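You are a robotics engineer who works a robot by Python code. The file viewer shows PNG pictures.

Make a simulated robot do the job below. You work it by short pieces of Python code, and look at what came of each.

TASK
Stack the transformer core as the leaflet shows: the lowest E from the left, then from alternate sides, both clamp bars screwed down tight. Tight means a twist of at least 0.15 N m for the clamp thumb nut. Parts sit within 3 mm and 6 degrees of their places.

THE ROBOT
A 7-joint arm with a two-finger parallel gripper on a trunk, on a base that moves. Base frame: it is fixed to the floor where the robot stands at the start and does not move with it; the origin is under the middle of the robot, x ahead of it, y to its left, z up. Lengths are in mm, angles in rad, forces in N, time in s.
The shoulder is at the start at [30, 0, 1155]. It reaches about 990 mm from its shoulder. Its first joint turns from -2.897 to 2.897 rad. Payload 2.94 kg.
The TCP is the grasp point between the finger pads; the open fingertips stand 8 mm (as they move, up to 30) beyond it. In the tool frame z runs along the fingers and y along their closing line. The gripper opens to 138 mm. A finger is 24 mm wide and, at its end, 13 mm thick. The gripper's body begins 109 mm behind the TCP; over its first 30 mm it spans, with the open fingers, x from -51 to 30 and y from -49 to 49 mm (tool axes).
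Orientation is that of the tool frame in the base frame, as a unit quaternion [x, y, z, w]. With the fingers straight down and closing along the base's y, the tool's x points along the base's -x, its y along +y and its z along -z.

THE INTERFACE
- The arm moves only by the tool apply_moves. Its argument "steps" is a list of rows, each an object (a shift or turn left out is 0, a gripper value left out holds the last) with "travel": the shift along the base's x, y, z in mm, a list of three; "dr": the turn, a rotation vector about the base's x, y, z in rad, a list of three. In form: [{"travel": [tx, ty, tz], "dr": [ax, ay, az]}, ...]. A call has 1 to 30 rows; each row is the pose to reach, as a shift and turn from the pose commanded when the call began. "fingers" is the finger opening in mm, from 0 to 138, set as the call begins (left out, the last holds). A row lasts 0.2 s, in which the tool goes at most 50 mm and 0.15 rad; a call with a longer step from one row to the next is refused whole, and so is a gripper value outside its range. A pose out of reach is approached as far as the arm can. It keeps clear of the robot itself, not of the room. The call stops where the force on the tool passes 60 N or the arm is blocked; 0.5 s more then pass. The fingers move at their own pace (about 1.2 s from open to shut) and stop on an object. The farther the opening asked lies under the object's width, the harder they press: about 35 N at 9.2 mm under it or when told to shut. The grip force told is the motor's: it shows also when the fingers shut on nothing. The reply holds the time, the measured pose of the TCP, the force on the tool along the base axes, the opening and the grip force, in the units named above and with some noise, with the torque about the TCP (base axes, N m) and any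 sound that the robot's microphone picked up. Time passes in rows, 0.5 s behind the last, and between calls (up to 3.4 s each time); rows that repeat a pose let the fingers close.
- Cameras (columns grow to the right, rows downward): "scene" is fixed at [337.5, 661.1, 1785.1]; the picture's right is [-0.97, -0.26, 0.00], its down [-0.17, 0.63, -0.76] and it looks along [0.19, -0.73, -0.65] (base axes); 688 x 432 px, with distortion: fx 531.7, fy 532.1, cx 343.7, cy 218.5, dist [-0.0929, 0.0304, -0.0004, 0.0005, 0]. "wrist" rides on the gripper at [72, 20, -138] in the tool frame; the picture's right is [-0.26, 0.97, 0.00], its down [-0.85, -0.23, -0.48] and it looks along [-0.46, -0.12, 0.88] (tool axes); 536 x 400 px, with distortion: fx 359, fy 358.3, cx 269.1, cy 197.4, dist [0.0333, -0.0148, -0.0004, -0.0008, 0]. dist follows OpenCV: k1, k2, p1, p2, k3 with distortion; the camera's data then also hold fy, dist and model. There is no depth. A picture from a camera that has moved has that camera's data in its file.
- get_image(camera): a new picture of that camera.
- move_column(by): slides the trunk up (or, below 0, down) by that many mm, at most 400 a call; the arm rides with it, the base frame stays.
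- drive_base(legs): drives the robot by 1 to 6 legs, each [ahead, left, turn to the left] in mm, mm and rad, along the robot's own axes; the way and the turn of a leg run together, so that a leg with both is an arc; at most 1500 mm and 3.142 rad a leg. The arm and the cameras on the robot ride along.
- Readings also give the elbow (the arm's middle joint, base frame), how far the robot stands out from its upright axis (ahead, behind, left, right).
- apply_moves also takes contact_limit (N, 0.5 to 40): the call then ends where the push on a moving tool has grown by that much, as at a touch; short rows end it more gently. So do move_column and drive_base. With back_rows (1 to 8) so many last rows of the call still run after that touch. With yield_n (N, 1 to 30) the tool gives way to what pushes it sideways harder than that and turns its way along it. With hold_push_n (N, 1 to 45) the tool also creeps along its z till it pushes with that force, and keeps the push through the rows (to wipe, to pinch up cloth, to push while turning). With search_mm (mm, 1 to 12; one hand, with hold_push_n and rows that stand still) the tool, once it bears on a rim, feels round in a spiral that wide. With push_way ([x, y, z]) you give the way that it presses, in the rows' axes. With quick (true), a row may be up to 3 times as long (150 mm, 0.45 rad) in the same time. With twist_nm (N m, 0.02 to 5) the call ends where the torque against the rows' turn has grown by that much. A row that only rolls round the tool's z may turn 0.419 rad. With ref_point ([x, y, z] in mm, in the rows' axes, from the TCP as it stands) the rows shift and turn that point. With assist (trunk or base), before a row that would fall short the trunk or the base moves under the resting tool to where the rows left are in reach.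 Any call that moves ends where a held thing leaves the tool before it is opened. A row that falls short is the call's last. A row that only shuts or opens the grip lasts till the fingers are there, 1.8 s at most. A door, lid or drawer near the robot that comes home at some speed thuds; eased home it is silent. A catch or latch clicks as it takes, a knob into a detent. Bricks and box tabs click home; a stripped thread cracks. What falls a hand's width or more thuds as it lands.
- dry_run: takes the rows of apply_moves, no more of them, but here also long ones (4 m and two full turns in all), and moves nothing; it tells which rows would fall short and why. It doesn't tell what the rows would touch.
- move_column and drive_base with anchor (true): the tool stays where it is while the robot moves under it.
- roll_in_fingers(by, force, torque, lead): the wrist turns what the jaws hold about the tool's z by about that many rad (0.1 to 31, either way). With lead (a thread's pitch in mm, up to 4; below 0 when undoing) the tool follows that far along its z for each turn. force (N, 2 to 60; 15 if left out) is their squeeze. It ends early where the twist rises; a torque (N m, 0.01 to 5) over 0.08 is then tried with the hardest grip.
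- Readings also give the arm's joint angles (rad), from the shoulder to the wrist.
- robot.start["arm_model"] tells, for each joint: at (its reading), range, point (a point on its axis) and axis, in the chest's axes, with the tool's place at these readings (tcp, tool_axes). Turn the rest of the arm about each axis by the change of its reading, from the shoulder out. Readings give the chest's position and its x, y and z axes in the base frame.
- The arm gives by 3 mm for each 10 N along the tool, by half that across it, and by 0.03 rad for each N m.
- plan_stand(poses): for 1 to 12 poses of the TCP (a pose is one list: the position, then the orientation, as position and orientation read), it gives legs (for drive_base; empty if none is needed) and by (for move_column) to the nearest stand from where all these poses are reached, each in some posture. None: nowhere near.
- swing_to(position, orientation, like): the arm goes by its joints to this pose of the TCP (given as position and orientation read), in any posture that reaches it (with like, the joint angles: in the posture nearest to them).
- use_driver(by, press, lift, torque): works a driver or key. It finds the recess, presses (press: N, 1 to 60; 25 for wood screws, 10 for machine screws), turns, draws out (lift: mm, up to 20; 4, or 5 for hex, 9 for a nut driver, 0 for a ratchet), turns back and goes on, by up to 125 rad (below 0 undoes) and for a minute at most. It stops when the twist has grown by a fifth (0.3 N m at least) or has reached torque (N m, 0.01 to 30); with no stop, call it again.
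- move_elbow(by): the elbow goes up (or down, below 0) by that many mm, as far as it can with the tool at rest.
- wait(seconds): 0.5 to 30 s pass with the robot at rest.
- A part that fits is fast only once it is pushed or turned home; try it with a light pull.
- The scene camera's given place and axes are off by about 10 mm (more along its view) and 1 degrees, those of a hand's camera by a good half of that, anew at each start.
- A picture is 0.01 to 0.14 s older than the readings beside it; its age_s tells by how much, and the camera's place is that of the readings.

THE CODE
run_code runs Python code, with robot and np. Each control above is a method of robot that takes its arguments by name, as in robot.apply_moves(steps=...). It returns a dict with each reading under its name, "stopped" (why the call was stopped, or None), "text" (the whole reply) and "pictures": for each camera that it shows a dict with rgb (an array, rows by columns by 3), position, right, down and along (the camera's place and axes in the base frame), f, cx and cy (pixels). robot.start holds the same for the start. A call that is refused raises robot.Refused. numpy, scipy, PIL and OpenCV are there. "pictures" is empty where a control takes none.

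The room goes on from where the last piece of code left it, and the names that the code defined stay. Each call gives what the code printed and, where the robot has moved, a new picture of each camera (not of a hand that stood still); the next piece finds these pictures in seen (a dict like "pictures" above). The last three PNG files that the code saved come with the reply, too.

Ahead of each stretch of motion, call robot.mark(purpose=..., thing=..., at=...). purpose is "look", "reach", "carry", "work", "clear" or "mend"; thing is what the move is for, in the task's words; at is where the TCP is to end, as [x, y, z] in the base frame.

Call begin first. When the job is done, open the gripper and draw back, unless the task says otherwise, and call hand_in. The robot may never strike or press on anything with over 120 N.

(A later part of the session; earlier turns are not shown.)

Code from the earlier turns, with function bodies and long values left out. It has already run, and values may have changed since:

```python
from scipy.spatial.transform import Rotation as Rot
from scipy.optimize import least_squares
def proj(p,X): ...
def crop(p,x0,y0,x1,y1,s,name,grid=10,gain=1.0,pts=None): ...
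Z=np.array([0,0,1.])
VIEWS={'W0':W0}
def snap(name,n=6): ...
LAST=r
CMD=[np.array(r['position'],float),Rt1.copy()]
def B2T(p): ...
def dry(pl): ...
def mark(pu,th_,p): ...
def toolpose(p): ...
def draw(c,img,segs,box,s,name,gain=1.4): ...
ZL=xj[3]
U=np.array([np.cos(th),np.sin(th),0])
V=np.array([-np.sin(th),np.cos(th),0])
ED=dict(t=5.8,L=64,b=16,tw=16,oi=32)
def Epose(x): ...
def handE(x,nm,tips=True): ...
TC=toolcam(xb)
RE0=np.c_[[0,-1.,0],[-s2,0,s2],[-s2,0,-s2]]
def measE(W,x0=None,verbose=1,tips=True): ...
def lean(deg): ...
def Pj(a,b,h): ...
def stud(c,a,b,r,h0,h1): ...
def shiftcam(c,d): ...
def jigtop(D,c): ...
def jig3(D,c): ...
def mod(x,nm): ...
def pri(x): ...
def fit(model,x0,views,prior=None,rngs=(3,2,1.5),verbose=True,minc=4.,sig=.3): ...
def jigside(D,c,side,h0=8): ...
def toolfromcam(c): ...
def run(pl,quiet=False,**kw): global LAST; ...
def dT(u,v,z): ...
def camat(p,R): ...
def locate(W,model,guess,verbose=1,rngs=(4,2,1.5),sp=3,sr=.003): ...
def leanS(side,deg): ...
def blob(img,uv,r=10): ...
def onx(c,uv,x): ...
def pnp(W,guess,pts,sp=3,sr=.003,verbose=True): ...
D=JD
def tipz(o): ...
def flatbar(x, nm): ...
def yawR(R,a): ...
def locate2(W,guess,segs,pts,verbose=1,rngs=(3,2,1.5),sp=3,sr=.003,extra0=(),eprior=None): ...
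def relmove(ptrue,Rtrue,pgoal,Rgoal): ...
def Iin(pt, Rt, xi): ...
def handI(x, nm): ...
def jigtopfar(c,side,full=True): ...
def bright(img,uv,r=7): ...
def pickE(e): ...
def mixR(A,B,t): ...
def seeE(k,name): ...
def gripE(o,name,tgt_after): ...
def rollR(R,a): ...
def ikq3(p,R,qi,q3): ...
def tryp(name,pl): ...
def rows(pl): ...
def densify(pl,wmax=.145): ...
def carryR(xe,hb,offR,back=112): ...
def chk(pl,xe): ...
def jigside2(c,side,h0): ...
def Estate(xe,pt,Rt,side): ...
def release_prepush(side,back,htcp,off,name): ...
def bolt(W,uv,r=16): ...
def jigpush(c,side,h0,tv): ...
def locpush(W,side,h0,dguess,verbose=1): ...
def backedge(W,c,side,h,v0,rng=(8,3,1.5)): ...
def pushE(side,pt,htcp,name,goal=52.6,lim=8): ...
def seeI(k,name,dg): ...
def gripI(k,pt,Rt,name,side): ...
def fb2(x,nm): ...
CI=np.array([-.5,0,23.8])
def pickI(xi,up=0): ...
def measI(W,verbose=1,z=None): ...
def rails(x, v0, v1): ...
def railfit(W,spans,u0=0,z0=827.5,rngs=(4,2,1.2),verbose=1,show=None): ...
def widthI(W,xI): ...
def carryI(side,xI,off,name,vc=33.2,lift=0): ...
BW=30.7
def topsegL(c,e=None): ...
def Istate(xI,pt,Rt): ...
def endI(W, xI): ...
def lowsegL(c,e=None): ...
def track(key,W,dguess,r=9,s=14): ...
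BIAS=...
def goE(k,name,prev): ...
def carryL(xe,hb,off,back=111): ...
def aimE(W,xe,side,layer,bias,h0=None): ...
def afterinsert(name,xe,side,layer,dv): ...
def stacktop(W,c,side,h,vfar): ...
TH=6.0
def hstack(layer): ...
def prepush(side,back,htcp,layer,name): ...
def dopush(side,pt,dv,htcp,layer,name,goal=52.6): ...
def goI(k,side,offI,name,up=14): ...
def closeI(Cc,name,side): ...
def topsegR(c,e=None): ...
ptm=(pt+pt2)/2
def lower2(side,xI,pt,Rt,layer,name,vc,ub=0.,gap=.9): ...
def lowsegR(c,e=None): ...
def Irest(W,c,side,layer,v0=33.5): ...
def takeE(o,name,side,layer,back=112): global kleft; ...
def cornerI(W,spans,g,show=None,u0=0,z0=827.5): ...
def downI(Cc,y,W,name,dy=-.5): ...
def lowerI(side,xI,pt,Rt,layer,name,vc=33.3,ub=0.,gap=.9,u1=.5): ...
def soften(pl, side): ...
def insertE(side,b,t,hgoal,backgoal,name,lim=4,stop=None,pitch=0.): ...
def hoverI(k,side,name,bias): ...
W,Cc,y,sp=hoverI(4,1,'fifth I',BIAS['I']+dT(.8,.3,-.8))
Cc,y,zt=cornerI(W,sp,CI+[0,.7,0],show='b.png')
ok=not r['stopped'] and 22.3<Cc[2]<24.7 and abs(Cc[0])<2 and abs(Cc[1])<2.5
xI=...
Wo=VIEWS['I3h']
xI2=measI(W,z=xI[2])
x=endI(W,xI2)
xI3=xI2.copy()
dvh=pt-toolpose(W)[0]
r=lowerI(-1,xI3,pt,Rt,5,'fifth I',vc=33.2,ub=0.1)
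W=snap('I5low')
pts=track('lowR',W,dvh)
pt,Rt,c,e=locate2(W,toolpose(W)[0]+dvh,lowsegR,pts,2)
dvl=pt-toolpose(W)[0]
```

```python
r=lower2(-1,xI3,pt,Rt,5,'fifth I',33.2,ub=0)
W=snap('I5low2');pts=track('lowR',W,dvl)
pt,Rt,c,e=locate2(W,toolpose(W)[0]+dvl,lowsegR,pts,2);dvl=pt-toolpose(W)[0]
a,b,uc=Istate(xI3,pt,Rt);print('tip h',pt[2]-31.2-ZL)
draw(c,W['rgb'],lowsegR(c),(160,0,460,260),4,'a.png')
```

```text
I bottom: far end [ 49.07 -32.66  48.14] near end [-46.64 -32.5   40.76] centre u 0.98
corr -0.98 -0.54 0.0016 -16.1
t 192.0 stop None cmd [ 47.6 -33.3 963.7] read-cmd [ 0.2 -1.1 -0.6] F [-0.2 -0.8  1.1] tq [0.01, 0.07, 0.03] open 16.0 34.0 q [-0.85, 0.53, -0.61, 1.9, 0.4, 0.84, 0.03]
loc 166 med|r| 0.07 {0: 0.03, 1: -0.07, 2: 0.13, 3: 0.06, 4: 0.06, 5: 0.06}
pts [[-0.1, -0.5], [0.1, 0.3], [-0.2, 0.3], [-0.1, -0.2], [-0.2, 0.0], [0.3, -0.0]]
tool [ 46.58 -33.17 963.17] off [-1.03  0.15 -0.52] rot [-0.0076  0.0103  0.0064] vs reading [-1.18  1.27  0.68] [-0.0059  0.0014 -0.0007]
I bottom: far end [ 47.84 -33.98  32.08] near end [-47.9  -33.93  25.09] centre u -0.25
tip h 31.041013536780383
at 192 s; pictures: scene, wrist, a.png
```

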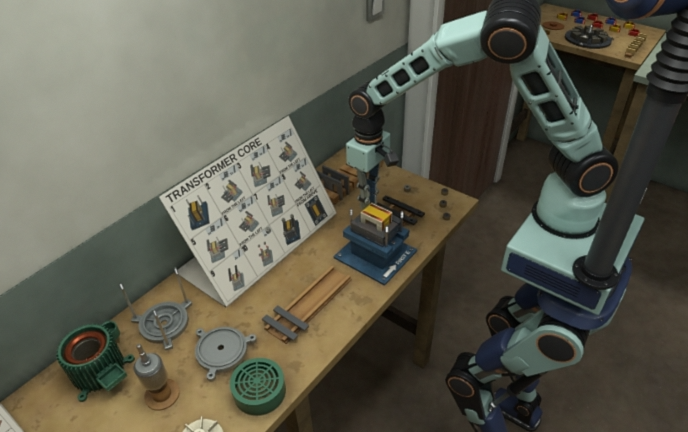

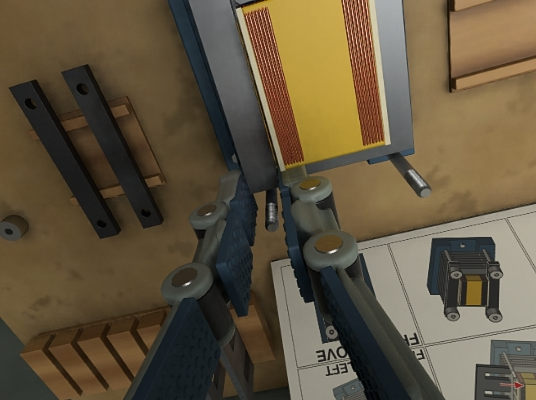

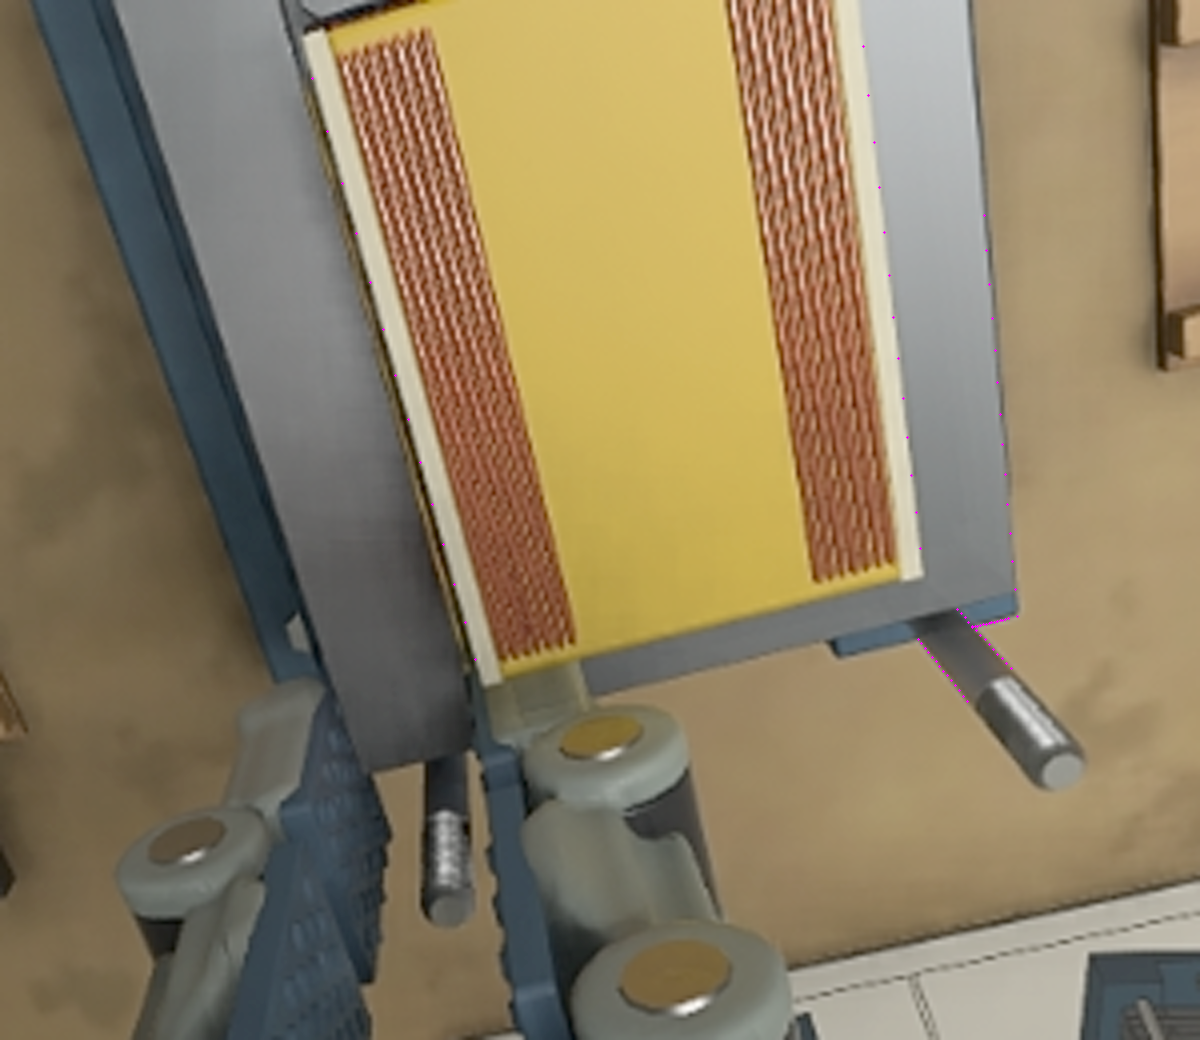

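```python
def lowsegR(c,e=None):
    P=Pj;bv,bh=D['bv'],D['bh']
    return [(P(-BW,-bv,bh),P(BW,-bv,bh),.05,.95),(P(-BW,bv,bh),P(BW,bv,bh),.15,.95)]+stud(c,52,32,2.92,36,46)
mark('clear','fifth I',CMD[0]+.7*Z)
run([(CMD[0]+.7*Z,CMD[1])],fingers=23)
W=snap('I5r');pts=track('lowR',W,dvl);pt,Rt,c,e=locate2(W,toolpose(W)[0]+dvl,lowsegR,pts,1)
y,sg=Irest(W,c,-1,5,34.2);draw(c,W['rgb'],sg,(150,0,400,230),4,'b.png',gain=1.6)
if abs(y[0])<1.2 and abs(y[1]+34)<1.8:
    goE(5,'sixth E','fifth I');o=seeE(5,'E6a')
```

```text
t 192.6 stop None cmd [ 47.6 -33.3 964.4] read-cmd [-1.3 -0.7 -1.4] F [-1.5 -1.9  2.2] tq [0.0, 0.03, 0.02] open 22.9 0.1 q [-0.84, 0.53, -0.61, 1.91, 0.4, 0.83, 0.02]
loc 122 med|r| 0.06 
pts [[-0.0, -0.3], [0.0, -0.1], [-0.4, 0.4], [-0.0, -0.4], [-0.3, 0.1], [0.3, 0.2]]
tool [ 46.74 -33.15 963.51] off [-0.87  0.16 -0.88] rot [-0.0015  0.0051  0.007 ] vs reading [-1.19  0.29 -0.69] [-0.0062  0.0035 -0.0038]
I 62 med|r| 0.05 {0: -0.0, 1: -0.02}
I rests at [ 5.000e-02 -3.437e+01 -3.000e-03]
t 197.5 stop None cmd [ 249.9 -165.   891.6] read-cmd [-1.7 -3.5 -0.9] F [-0.7 -0.4  0.4] tq [-0.07, 0.01, -0.03] open 111.8 0.0 q [0.04, 1.24, -0.49, 0.99, 1.22, 1.5, 0.84]
E6a 159 med|r| 0.05 
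E in tool [ 9.86  0.19 14.37] yaw -0.0019 E by reading [ 248.88 -150.44  888.19] tool rot [0.002  0.0041 0.003 ]
at 197 s; pictures: scene, wrist, b.png, a.png
```

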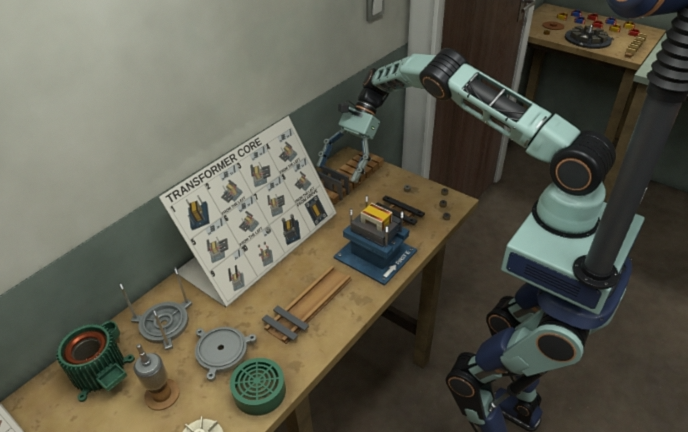

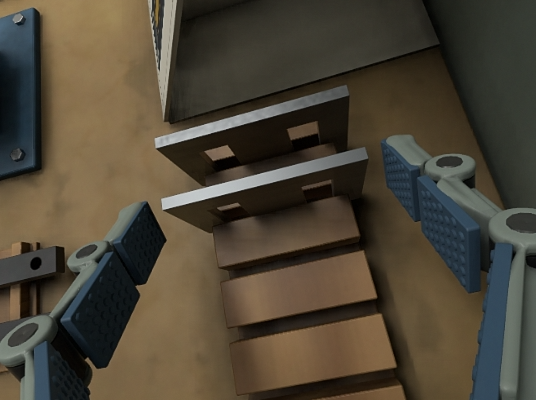

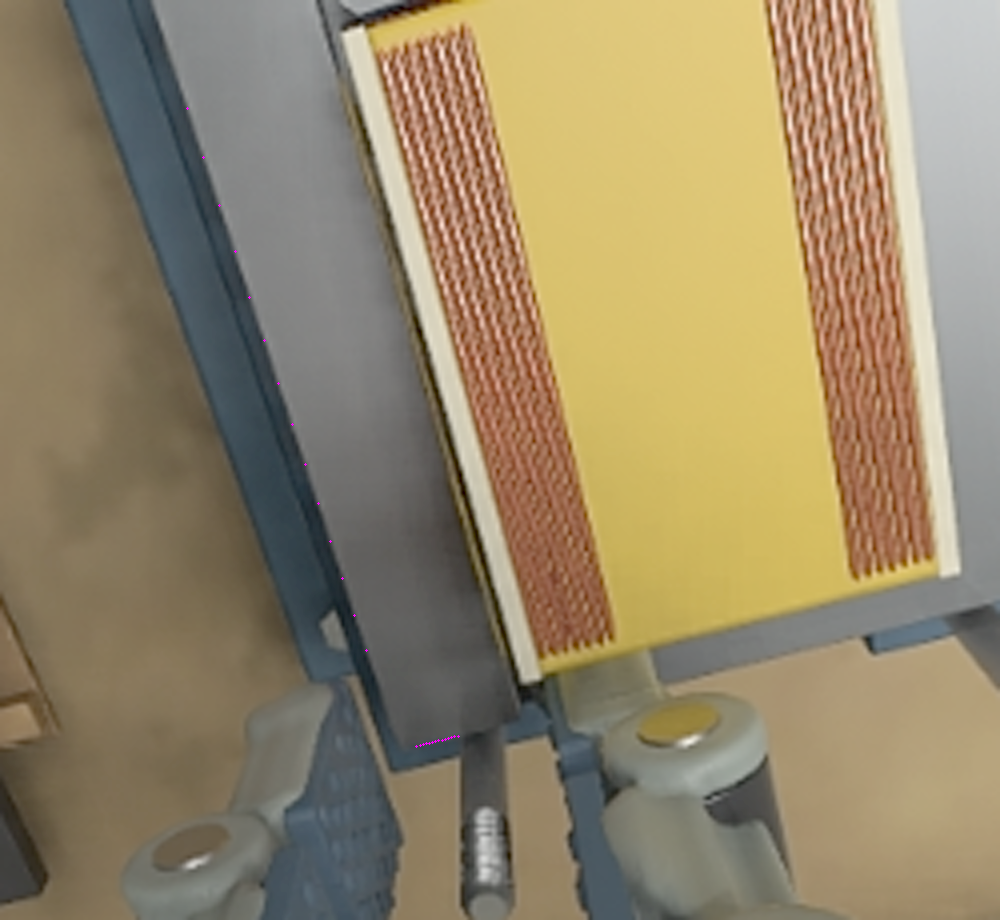

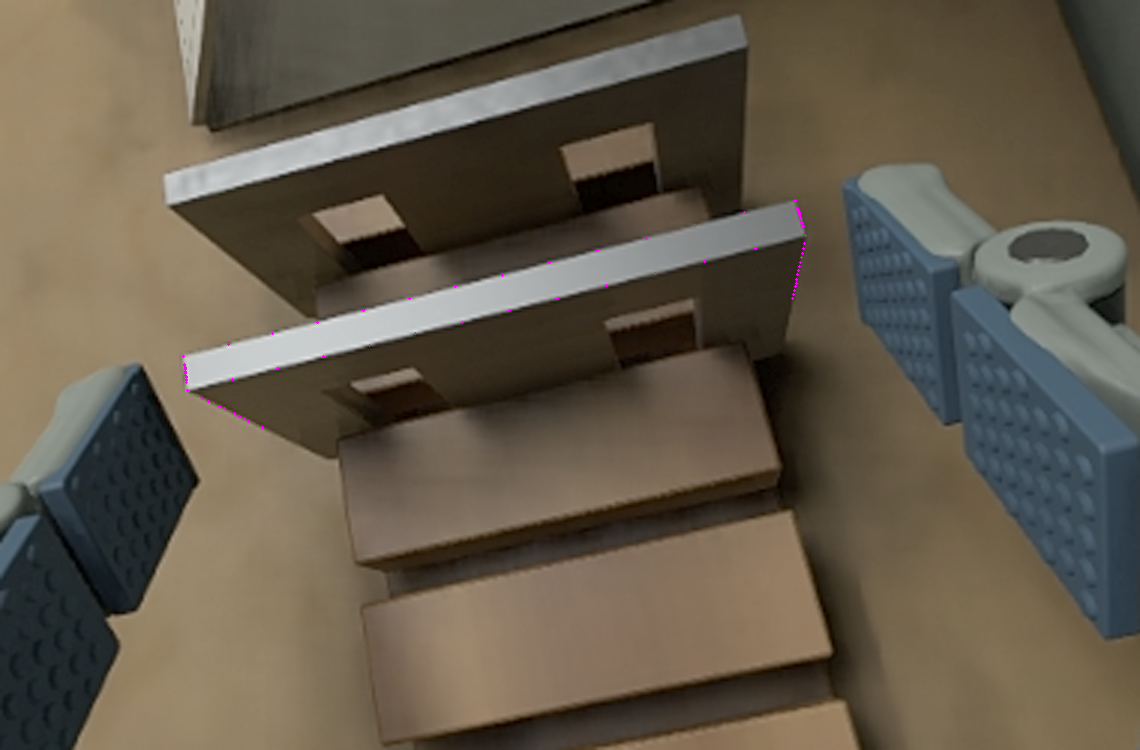

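```python
xe,pl=takeE(o,'sixth E',-1,6)
def chkleaf(pl,xe):
    o,R=Epose(xe);g=o+np.array([[a,s_,0] for a in np.linspace(-48,48,7) for s_ in(0,20,40,64)])@R.T
    g=np.r_[g,[[x,y,z] for x in(-12,12) for y in(-68,68) for z in(-40,0,28)],[[x,y,z] for x in(-51,30,95) for y in(-49,49) for z in(-109,-150)]];m=999
    for p,Rr in pl:
        cs=B2T(p+g@Rr.T);d=np.linalg.norm(np.maximum(0,np.abs(cs-[280,140,950])-[97,212,135]),axis=1).min();m=min(m,d)
    print('clear of leaflet box',round(m,1))
chkleaf(pl,xe)
for p,R in pl[-9:]: print(B2T(p).round(1))
```

```text
t 198.7 stop None cmd [ 250.1 -162.7  894. ] read-cmd [-0.8 -1.7  0.4] F [0.4 1.  0.9] tq [0.02, 0.01, -0.03] open 96.0 34.5 q [0.03, 1.23, -0.49, 1.0, 1.22, 1.5, 0.85]
['mean force: [0.5, -0.04, 0.46]']
t 200.0 stop None cmd [ 250.1 -162.7  926. ] read-cmd [ 0.3 -2.4 -1.1] F [-0.1 -0.5 -2.1] tq [-0.03, -0.01, -0.03] open 96.0 33.9 q [0.02, 1.18, -0.5, 1.01, 1.19, 1.52, 0.88]
E 125 med|r| 0.09 
[ 1.29293e+01 -5.94600e-01  9.31800e+00  1.68000e-02  8.90000e-03
  2.02000e-02]
clear of jig 10.5 of rack 31.8
every row is in reach
clear of leaflet box 56.4
[   9.8 -151.1  982.8]
[   4.4 -141.   981.7]
[   1.4 -132.4  976.5]
[-4.000e-01 -1.256e+02  9.668e+02]
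[  -1.1 -120.9  958.5]
[  -1.2 -118.7  954.4]
[  -1.2 -113.2  954.4]
[  -1.2 -109.2  954.4]
[  -1.2 -106.7  954.4]
at 200 s; pictures: scene, wrist
```

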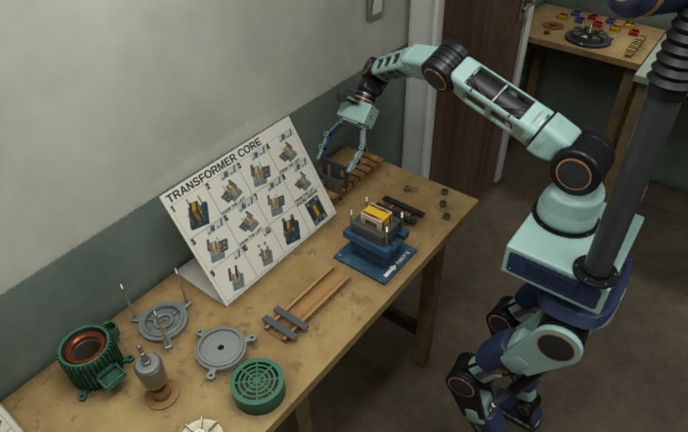

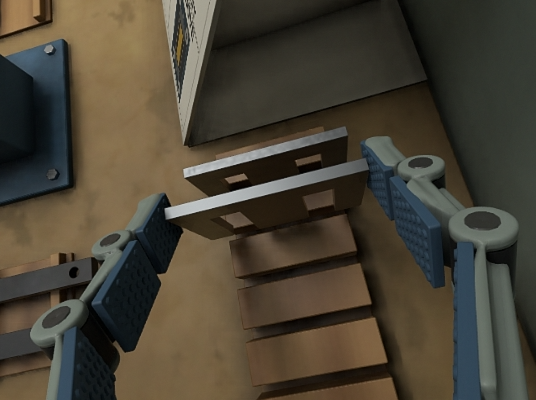

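```python
W=VIEWS['sixth Eb'];xe=measE(W,np.r_[5.8,-.3,14,0,0,0]);print(xe.round(4))
draw(TC,W['rgb'],handE(xe,0),(130,120,410,270),4,'a.png',gain=1.6)
def planE(xe,side,layer,back=112):
    hb=(layer-1)*TH+(3.2 if layer<7 else 2.2)
    pl,tgt=(carryL(xe,hb,BIAS['L'],back+12) if side>0 else carryR(xe,hb,BIAS['R']+dT(0,-1,1),back+12))
    pl=pl+[(tgt+dT(0,-side*d,0),pl[-1][1]) for d in(5.5,9.5,12)]
    if side>0: pl=soften(pl,side)
    chk(pl,xe);chkleaf(pl,xe);dry(pl);return pl
pl=planE(xe,-1,6)
for p,R in pl[-9:]: print(B2T(p).round(1))
```

```text
E 233 med|r| 0.09 
[ 4.86650e+00 -3.78900e-01  1.37995e+01 -1.00000e-03  5.20000e-03
  8.60000e-03]
clear of jig 10.5 of rack 29.5
clear of leaflet box 56.2
every row is in reach
[  11.1 -151.3  983. ]
[   5.  -141.9  982. ]
[   1.8 -135.7  977.3]
[-1.000e-01 -1.314e+02  9.663e+02]
[-9.000e-01 -1.289e+02  9.567e+02]
[  -1.  -127.8  951.9]
[  -1.  -122.3  951.9]
[  -1.  -118.3  951.9]
[  -1.  -115.8  951.9]
at 200 s; pictures: scene, wrist, a.png
```

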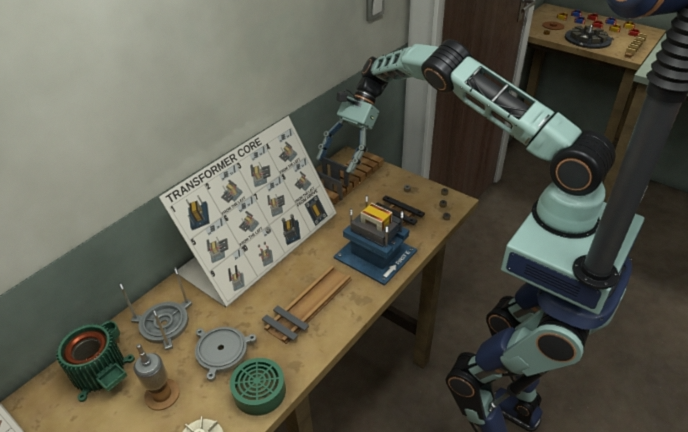

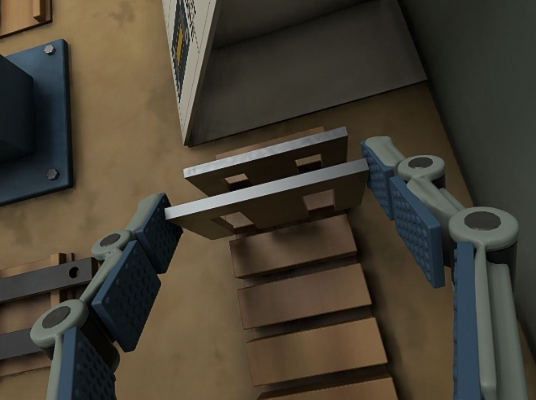

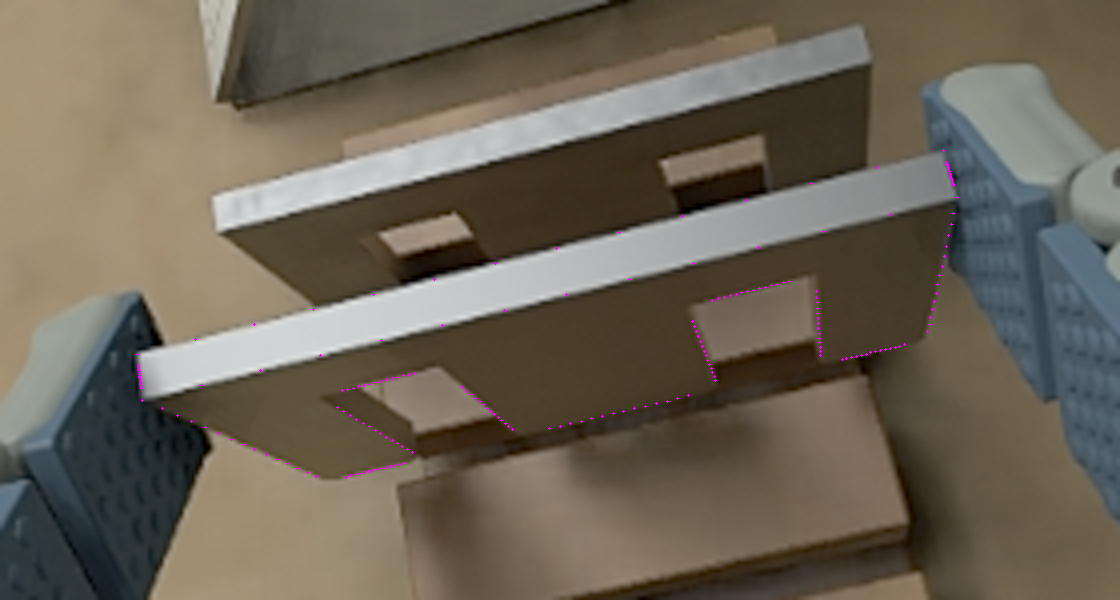

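```python
mark('carry','sixth E',pl[-1][0]);run(pl);W=snap('E6c')
pt,Rt,c,b,t=aimE(W,xe,-1,6,BIAS['R']+dT(.2,-1,0),h0=38)
print('stack top',stacktop(W,c,-1,30.5,40.7))
```

```text
t 206.3 stop None cmd [  -1.  -115.8  951.9] read-cmd [-0.2  0.1 -0.1] F [-0.6  0.2 -2.6] tq [-0.06, 0.05, 0.0] open 96.0 32.6 q [0.17, 0.53, -0.14, 2.17, 1.03, 1.03, -2.68]
bolts [[348.8, 29.5], [154.2, 87.6]]
loc 129 med|r| 0.1 {0: -0.02, 1: -0.0, 2: -0.07, 3: 0.05, 4: -0.05, 5: -0.46, 6: 0.27, 7: -0.21, 8: -0.06, 9: 0.04, 10: 0.05, 11: -0.06}
tool [-7.3000e-01 -1.1758e+02  9.4896e+02] off [ 0.27 -1.75 -2.93] rot [-0.0002 -0.0086 -0.0031] vs reading [-0.26 -1.59 -2.64] [-0.0006 -0.0003  0.001 ]
bolt res [[0.2, -0.3], [-0.0, -1.2]]
E back [-7.0000e-02 -1.1126e+02  3.1980e+01] tip [  0.13 -47.26  31.96] tip corners h 31.55 32.37 rot [-0.0002 -0.0086 -0.0031]
E back [  -0.37 -105.53   30.99] tip [  0.47 -41.6   27.96] tip corners h 27.17 28.75 rot [-0.0474 -0.0162 -0.0127]
stack top 33.01
at 206 s; pictures: scene, wrist, a.png
```

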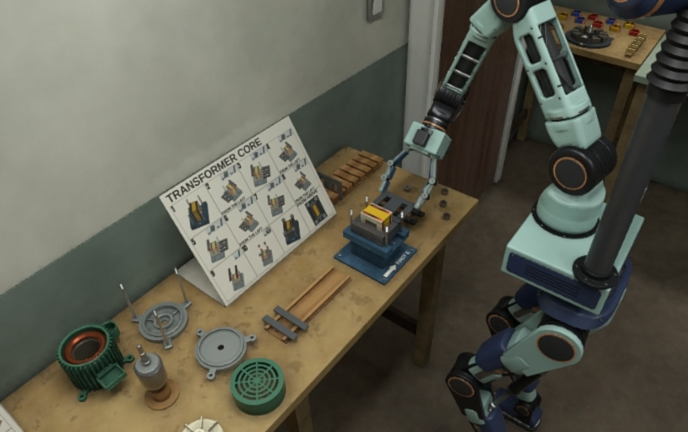

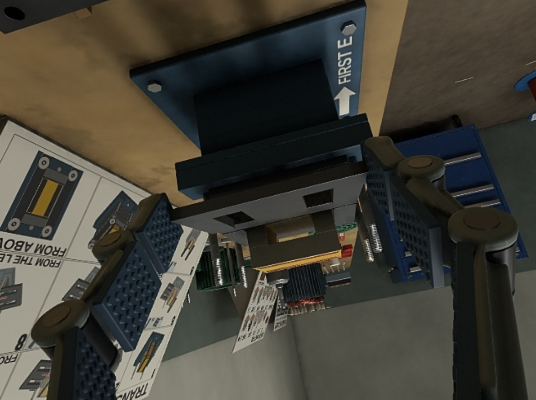

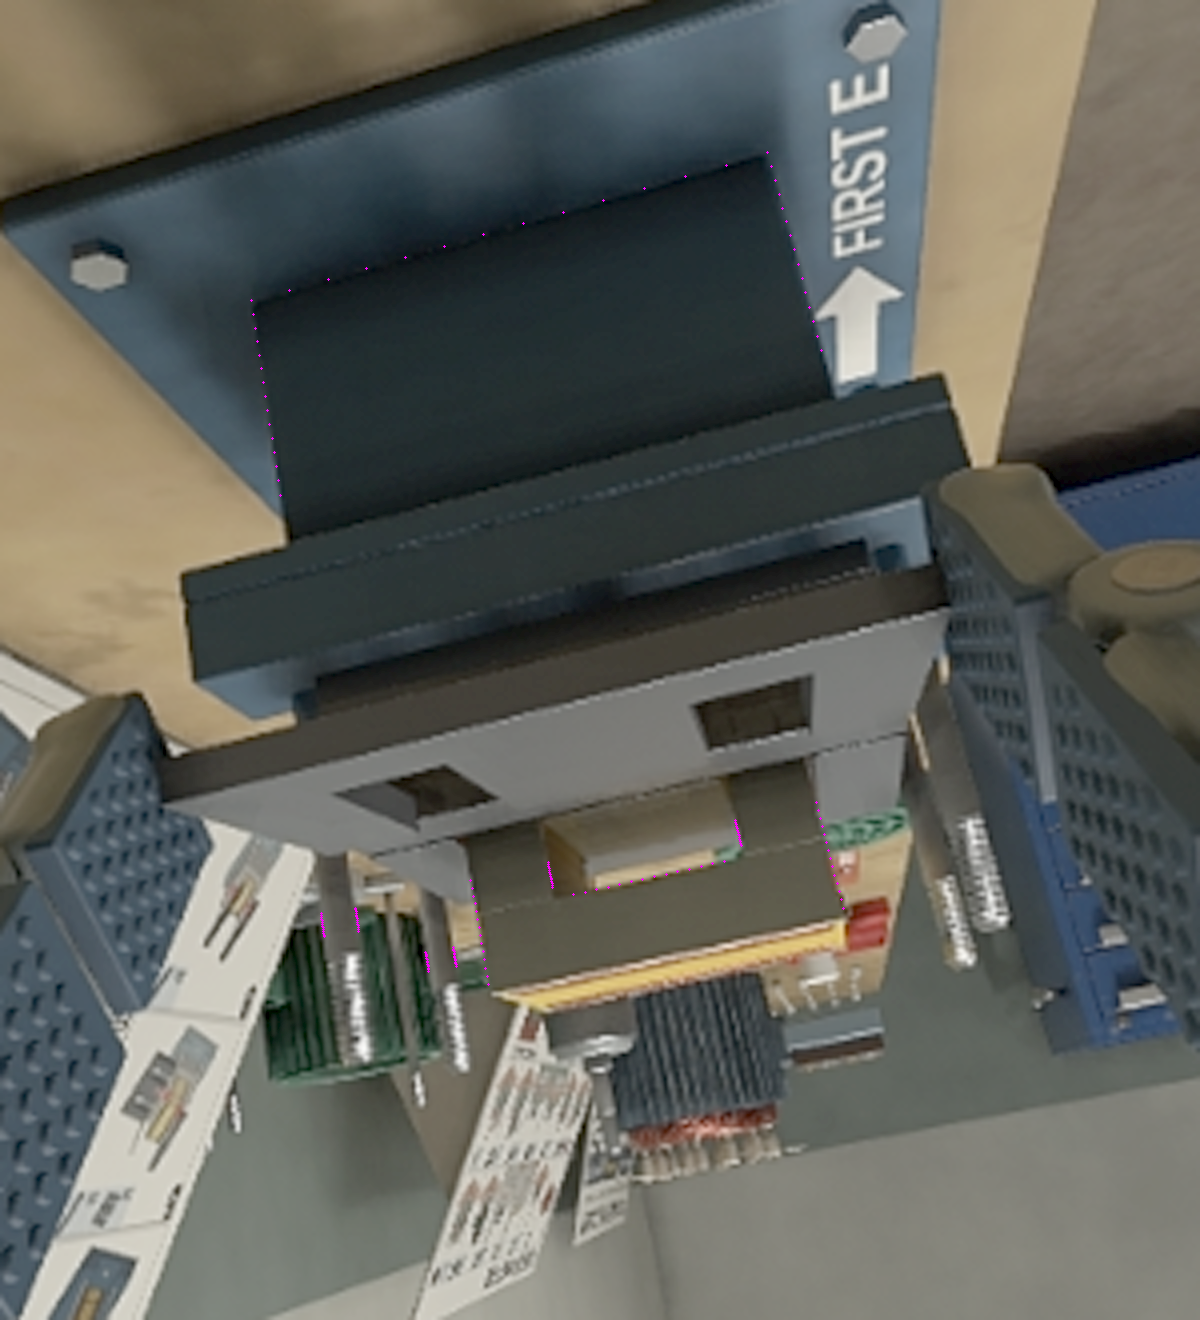

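```python
x2=measE(W,xe,verbose=2);print(x2.round(4));x3=measE(W,x2,verbose=2);print(x3.round(4))
Estate(x3,pt,Rt,-1)
draw(TC,W['rgb'],handE(x3,0),(130,120,410,300),4,'a.png',gain=1.9)
crop(W,130,120,410,300,4,'b.png',gain=2.0)
print(ED,RE0)
```

```text
E 212 med|r| 0.14 {0: 0.06, 1: -0.08, 2: -0.06, 3: -1.54, 4: -0.24, 5: -0.02, 6: -0.08, 7: 0.28, 8: 0.24, 9: 0.15, 10: 0.16, 11: -0.39, 12: -0.03, 13: 0.58, 14: -0.96}
[ 1.42080e+00  2.38000e-02  1.86466e+01 -4.82000e-02 -2.80000e-03
 -7.00000e-04]
E 215 med|r| 0.12 {0: 0.01, 1: 0.02, 2: 0.47, 3: -0.04, 4: 0.1, 5: 0.03, 6: -0.23, 7: 0.25, 8: -0.25, 9: 0.04, 10: -0.21, 11: -0.91, 12: 0.04, 13: 0.52, 14: 0.65}
[ 2.33810e+00 -8.46900e-01  1.68037e+01 -5.09000e-02  1.06000e-02
  4.28000e-02]
E back [   0.43 -107.5    31.65] tip [ -1.54 -43.61  28.43] tip corners h 28.33 28.53 rot [-0.0504 -0.0029  0.0308]
{'t': 5.74, 'L': 64, 'b': 16, 'tw': 16, 'oi': 32} [[ 0.         -0.70710678 -0.70710678]
 [-1.          0.          0.        ]
 [ 0.          0.70710678 -0.70710678]]
at 206 s; pictures: a.png, b.png
```

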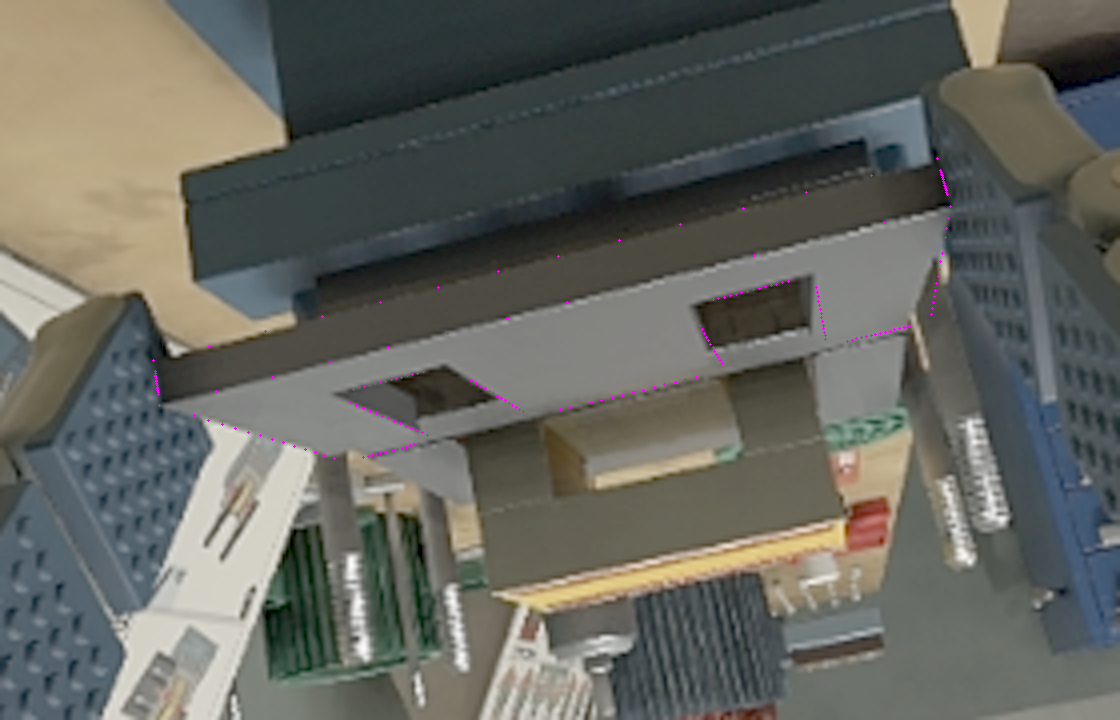

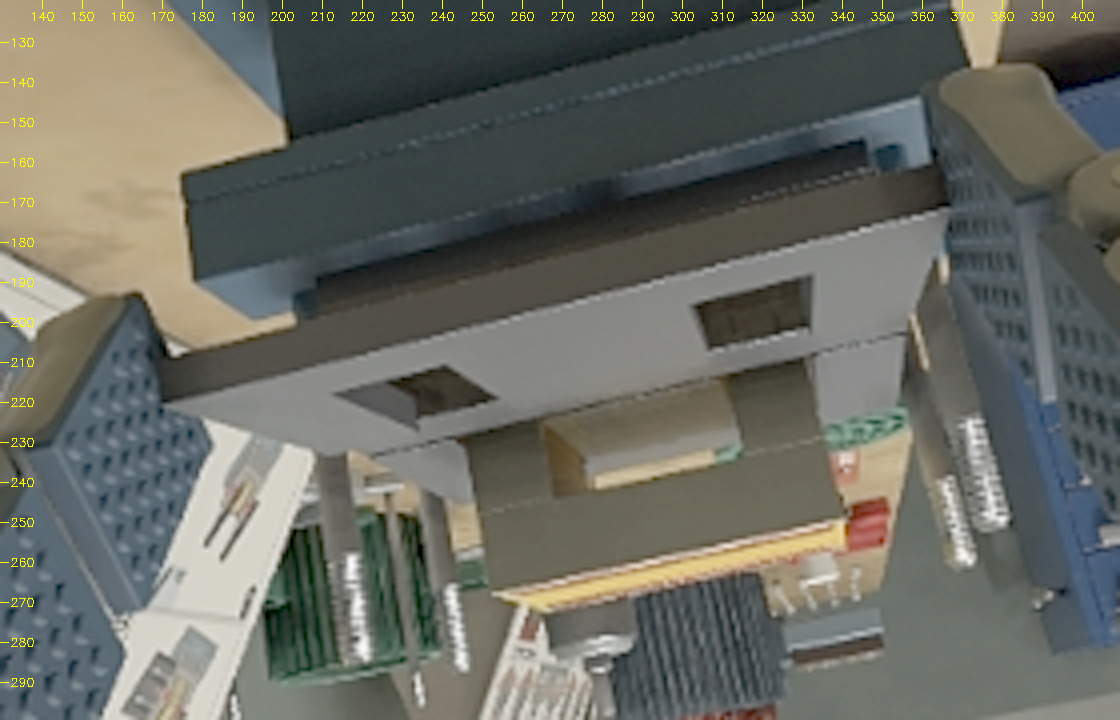

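```python
th=ED['t']/2
pe=[((-48,0,th),(170.5,221)),((48,0,th),(366.5,171.3)),((-48,0,-th),(169,209)),((48,0,-th),(364.5,160.7)),((-32,16,th),(213.5,218.3)),((-16,16,th),(240.5,211)),((16,16,th),(302.8,196)),((32,16,th),(332.3,188.5))]
def Ept(x,a): o,R=Epose(x);return o+R@np.array(a,float)
print([proj(TC,Ept(xe,a))[0].round(1).tolist() for a,_ in pe])
for flip in(1,-1):
    f=lambda x:np.concatenate([proj(TC,Ept(x,(a[0]*flip,a[1],a[2])))[0]-uv for a,uv in pe])
    o_=least_squares(f,xe,x_scale='jac');print(flip,o_.x.round(3),o_.cost)
    if o_.cost<10: xp=o_.x
def handE2(x,nm):
    s=handE(x,nm,False);out=[]
    for i,g in enumerate(s):
        if i in(4,5): g=g[:2]+(.08,.75)
        if i>=8: g=g[:2]+(.1,.6)
        if i==1: g=g[:2]+(.02,.15)
        out.append(g)
    out.append(s[1][:2]+(.87,.98));return out
x4=fit(handE2,xp,[('E',TC,W['f32'])],rngs=(2,1.5,1.2),verbose=2);print(x4.round(4));Estate(x4,pt,Rt,-1)
draw(TC,W['rgb'],handE(x4,0),(130,120,410,300),4,'a.png',gain=1.9)
print(robot.wait.__doc__ if 0 else '', LAST['wrist_force'],LAST['torque'])
```

```text
[[368.8, 169.0], [165.1, 219.5], [365.3, 157.1], [163.8, 208.0], [333.4, 188.2], [301.2, 196.1], [239.2, 211.3], [209.1, 218.7]]
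1 [-2.4550e+00  5.9400e-01  2.6509e+01 -5.0000e-03  8.4600e-01  2.8800e+00] 126.87085411172266
-1 [ 1.3370e+00 -4.6900e-01  1.8361e+01 -5.5000e-02  6.0000e-03  1.7000e-02] 2.780449554421443
E 136 med|r| 0.12 {0: -0.05, 1: 0.31, 2: 0.26, 3: -0.15, 4: -0.15, 5: 0.05, 6: 0.38, 7: -0.18, 8: 0.47, 9: 0.06, 10: -0.2, 11: -0.09, 12: 0.11}
[ 1.91980e+00 -3.79100e-01  1.75895e+01 -6.91000e-02 -5.00000e-04
  8.30000e-03]
E back [ 1.0000e-02 -1.0669e+02  3.1390e+01] tip [  0.28 -42.84  27.02] tip corners h 26.35 27.7 rot [-0.0683 -0.0139 -0.0038]
 [-0.5, 0.4, -2.6] [-0.06, 0.05, 0.0]
at 206 s; pictures: a.png
```

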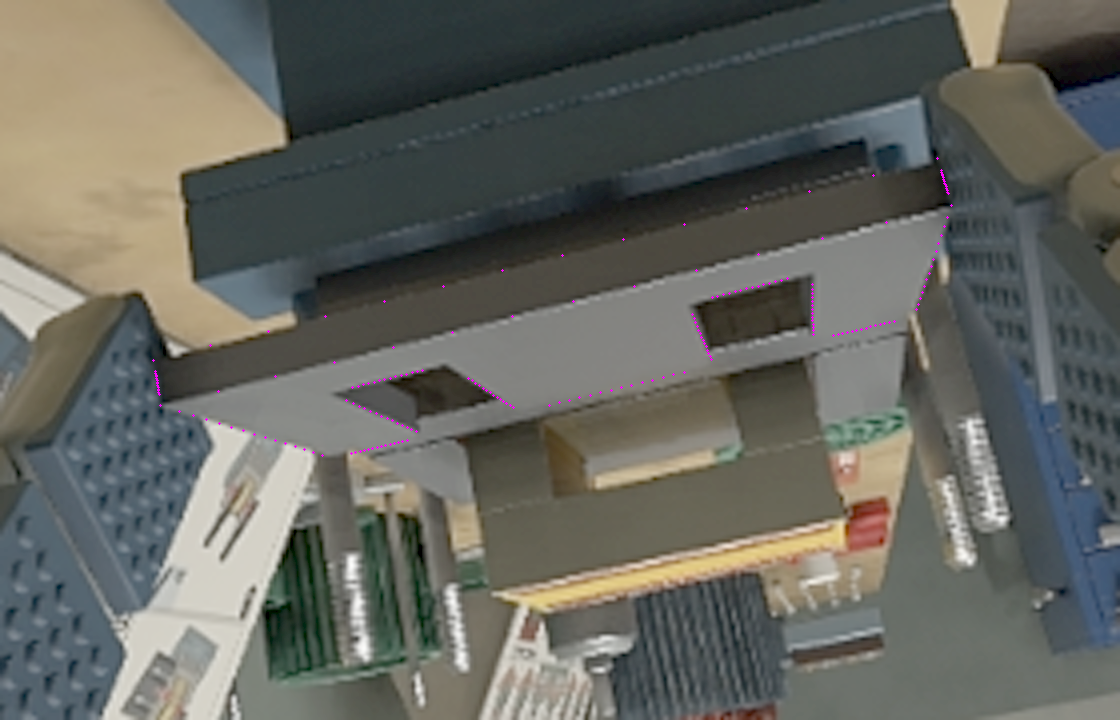

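```python
Wn=snap('E6c2');x5=fit(handE2,x4,[('E',TC,Wn['f32'])],rngs=(2,1.5,1.2),verbose=1);print(x5.round(4))
o_,R_=Epose(x4);piv=pt+Rt@o_
Rr=Rot.from_rotvec(.072*U+.008*V).as_matrix();pn=piv+dT(0,-2.5,1.4)+Rr@(pt-piv);d=pn-pt;print(d@U,d@V,d[2])
p0=CMD[0].copy();R0=CMD[1].copy()
pl=[(p0+dT(0,-2,.3),mixR(R0,Rr@R0,.15)),(p0+d*.75+dT(0,-.6,0),mixR(R0,Rr@R0,.6)),(p0+d,Rr@R0)]
dv=pt-toolpose(W)[0]
mark('mend','sixth E',pl[-1][0]);run(pl)
W=snap('E6m');pt,Rt,c,e=locate2(W,toolpose(W)[0]+dv,lambda c,e:jigside2(c,-1,38),[],2,rngs=(5,3,1.5),sp=2.5)
x5=fit(handE2,x4,[('E',TC,W['f32'])],rngs=(3,2,1.2),verbose=2);print(x5.round(4));Estate(x5,pt,Rt,-1)
x6=measE(W,x5,verbose=2);print(x6.round(4));Estate(x6,pt,Rt,-1)
draw(TC,W['rgb'],handE(x6,0),(130,120,410,300),4,'a.png',gain=1.9)
crop(W,130,120,410,300,4,'b.png',gain=2.0)
```

```text
E 137 med|r| 0.12 
[ 1.95120e+00 -4.06600e-01  1.75267e+01 -6.76000e-02  3.00000e-04
  1.08000e-02]
0.10696553152843762 -3.4626897837558235 0.5720241535257173
t 207.3 stop None cmd [-9.000e-01 -1.193e+02  9.525e+02] read-cmd [-0.3 -1.3  1.2] F [ 0.1  0.2 -2.2] tq [-0.07, 0.03, 0.03] open 96.0 33.0 q [0.22, 0.58, -0.14, 2.15, 1.04, 1.1, -2.72]
loc 127 med|r| 0.15 {0: -0.22, 1: -0.02, 2: -0.21, 3: 0.09, 4: 0.17, 5: -0.21, 6: 0.17, 7: -0.28, 8: 0.34, 9: 0.05, 10: 0.11, 11: -0.1}
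tool [-2.6000e-01 -1.2165e+02  9.5001e+02] off [ 0.63 -2.36 -2.45] rot [-0.0052 -0.0076 -0.0044] vs reading [ 0.29 -2.78 -1.1 ] [-0.0005 -0.0017 -0.0004]
E 133 med|r| 0.11 {0: -0.04, 1: 0.09, 2: -0.09, 3: -0.27, 4: -0.1, 5: 0.24, 6: 0.38, 7: -0.09, 8: 0.01, 9: 0.13, 10: -0.07, 11: -0.04, 12: 0.12}
[ 1.92990e+00 -2.32600e-01  1.75318e+01 -6.89000e-02 -2.00000e-03
  4.30000e-03]
E back [   0.2  -109.72   33.23] tip [  0.76 -45.72  33.16] tip corners h 32.85 33.46 rot [-0.0011 -0.0064 -0.0087]
E 210 med|r| 0.12 {0: 0.03, 1: -0.18, 2: -0.28, 3: -0.03, 4: -0.06, 5: 0.06, 6: 0.58, 7: -0.23, 8: 0.07, 9: 0.01, 10: -0.14, 11: -0.02, 12: -0.03, 13: 0.26, 14: 0.09}
[ 2.14260e+00 -2.12600e-01  1.71883e+01 -7.33000e-02 -2.60000e-03
  4.10000e-03]
E back [   0.17 -110.13   33.29] tip [  0.75 -46.13  32.94] tip corners h 32.61 33.28 rot [-0.0055 -0.007  -0.009 ]
at 207 s; pictures: scene, wrist, a.png, b.png
```

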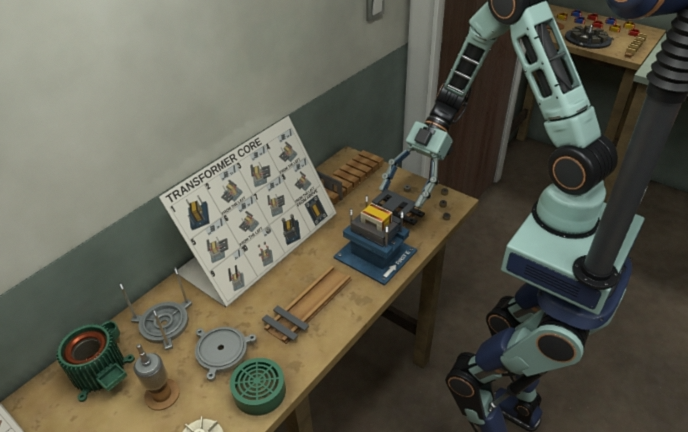

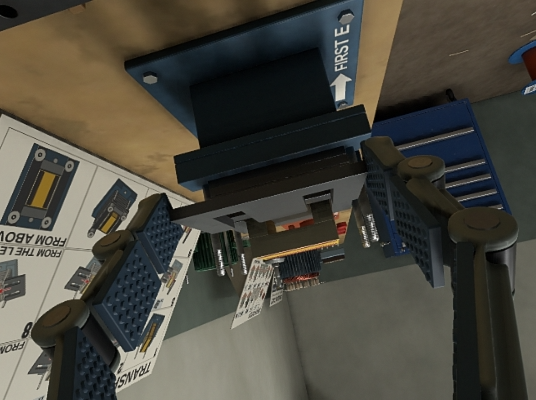

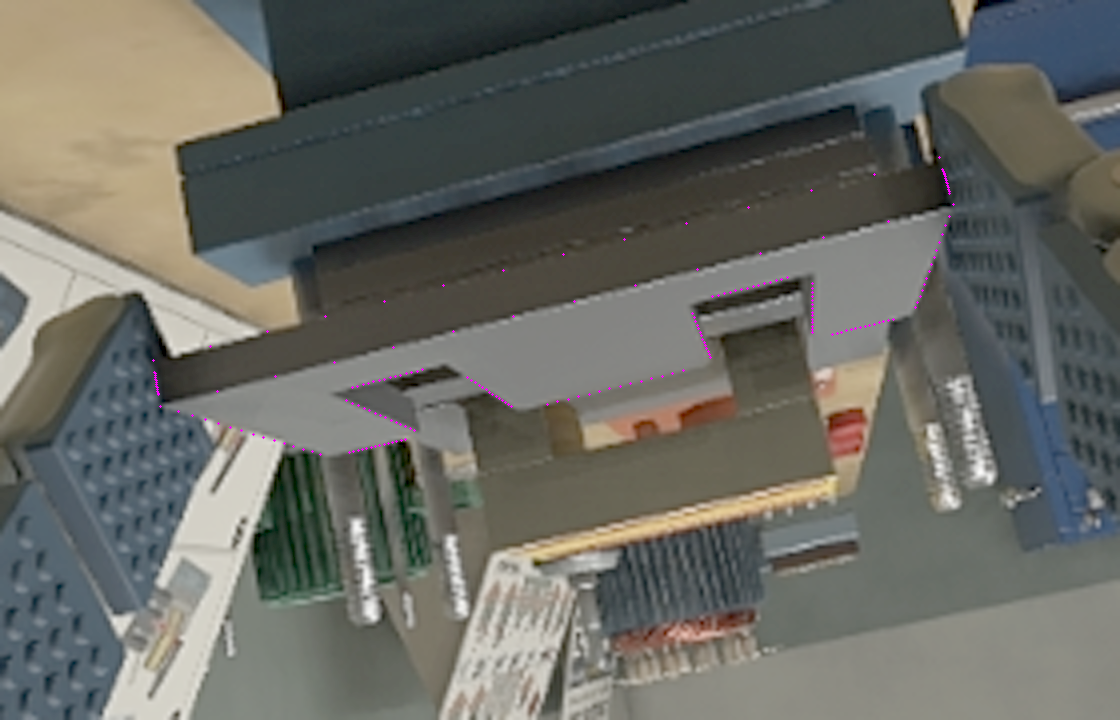

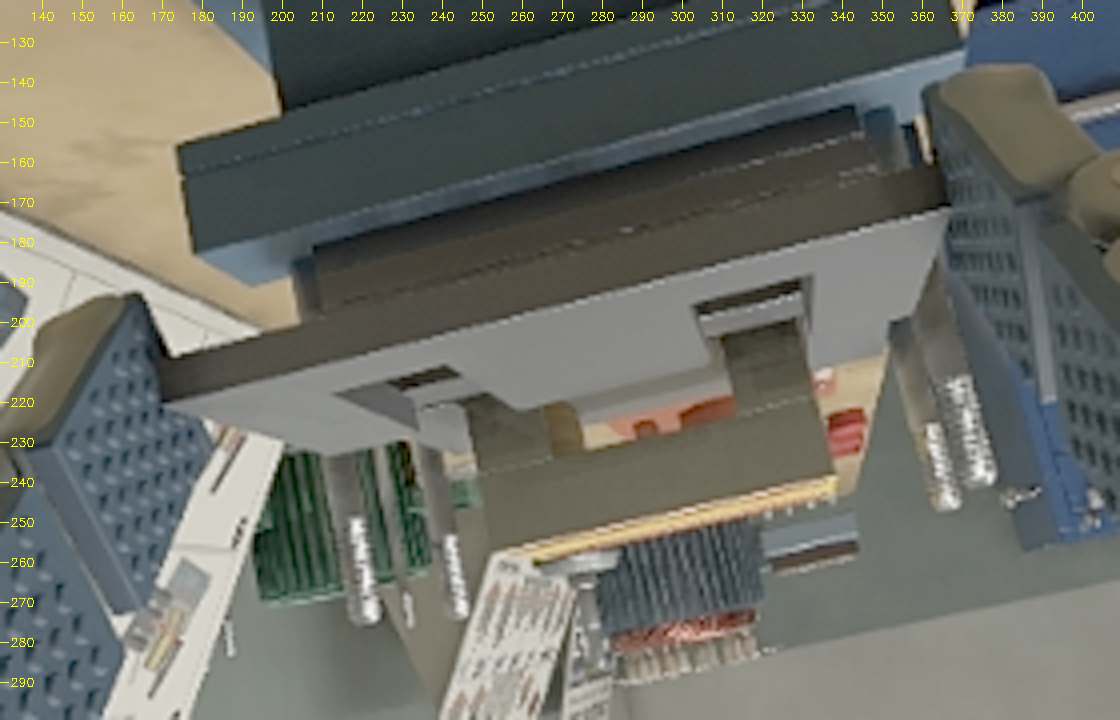

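```python
print('stack top',stacktop(W,c,-1,30.5,40.7))
xe=x6;b,t=Estate(xe,pt,Rt,-1);dv=pt-toolpose(W)[0]
r=insertE(-1,b,t,hstack(6)+1.9,59,'sixth E')
W=snap('E6d');pt,Rt,c,e=locate2(W,toolpose(W)[0]+dv,lambda c,e:jigside2(c,-1,39.5),[],1)
x7=fit(handE2,xe,[('E',TC,W['f32'])],rngs=(3,2,1.2),verbose=1);print(x7.round(4));b,t=Estate(xe,pt,Rt,-1)
draw(c,W['rgb'],jigside2(c,-1,39.5),(120,20,440,360),3,'a.png',gain=1.7)
```

```text
stack top 30.88
E back [   0.17 -110.13   33.29] tip [  0.75 -46.13  32.94] tip corners h 32.61 33.28 rot [-0.0055 -0.007  -0.009 ]
corr -0.25 -0.39 0.0072
t 210.2 stop None cmd [ -1.1 -68.2 952.1] read-cmd [-0.6 -1.2  0.3] F [-0.6 -0.3 -1.7] tq [-0.06, 0.01, -0.01] open 96.0 33.0 q [0.15, 0.56, -0.07, 2.18, 1.12, 1.02, -2.7]
loc 123 med|r| 0.2 
tool [-7.7000e-01 -7.0930e+01  9.4916e+02] off [ 0.38 -2.77 -2.91] rot [ 0.0024 -0.0084 -0.0011] vs reading [ 0.47 -3.26 -2.29] [ 0.001  -0.0017 -0.0001]
E 136 med|r| 0.1 
[ 2.01320e+00 -2.44600e-01  1.74039e+01 -6.67000e-02 -8.00000e-04
  5.90000e-03]
E back [ -0.44 -59.29  32.53] tip [-0.53  4.71 32.66] tip corners h 32.29 33.04 rot [ 0.0021 -0.0078  0.0014]
at 210 s; pictures: scene, wrist, a.png
```

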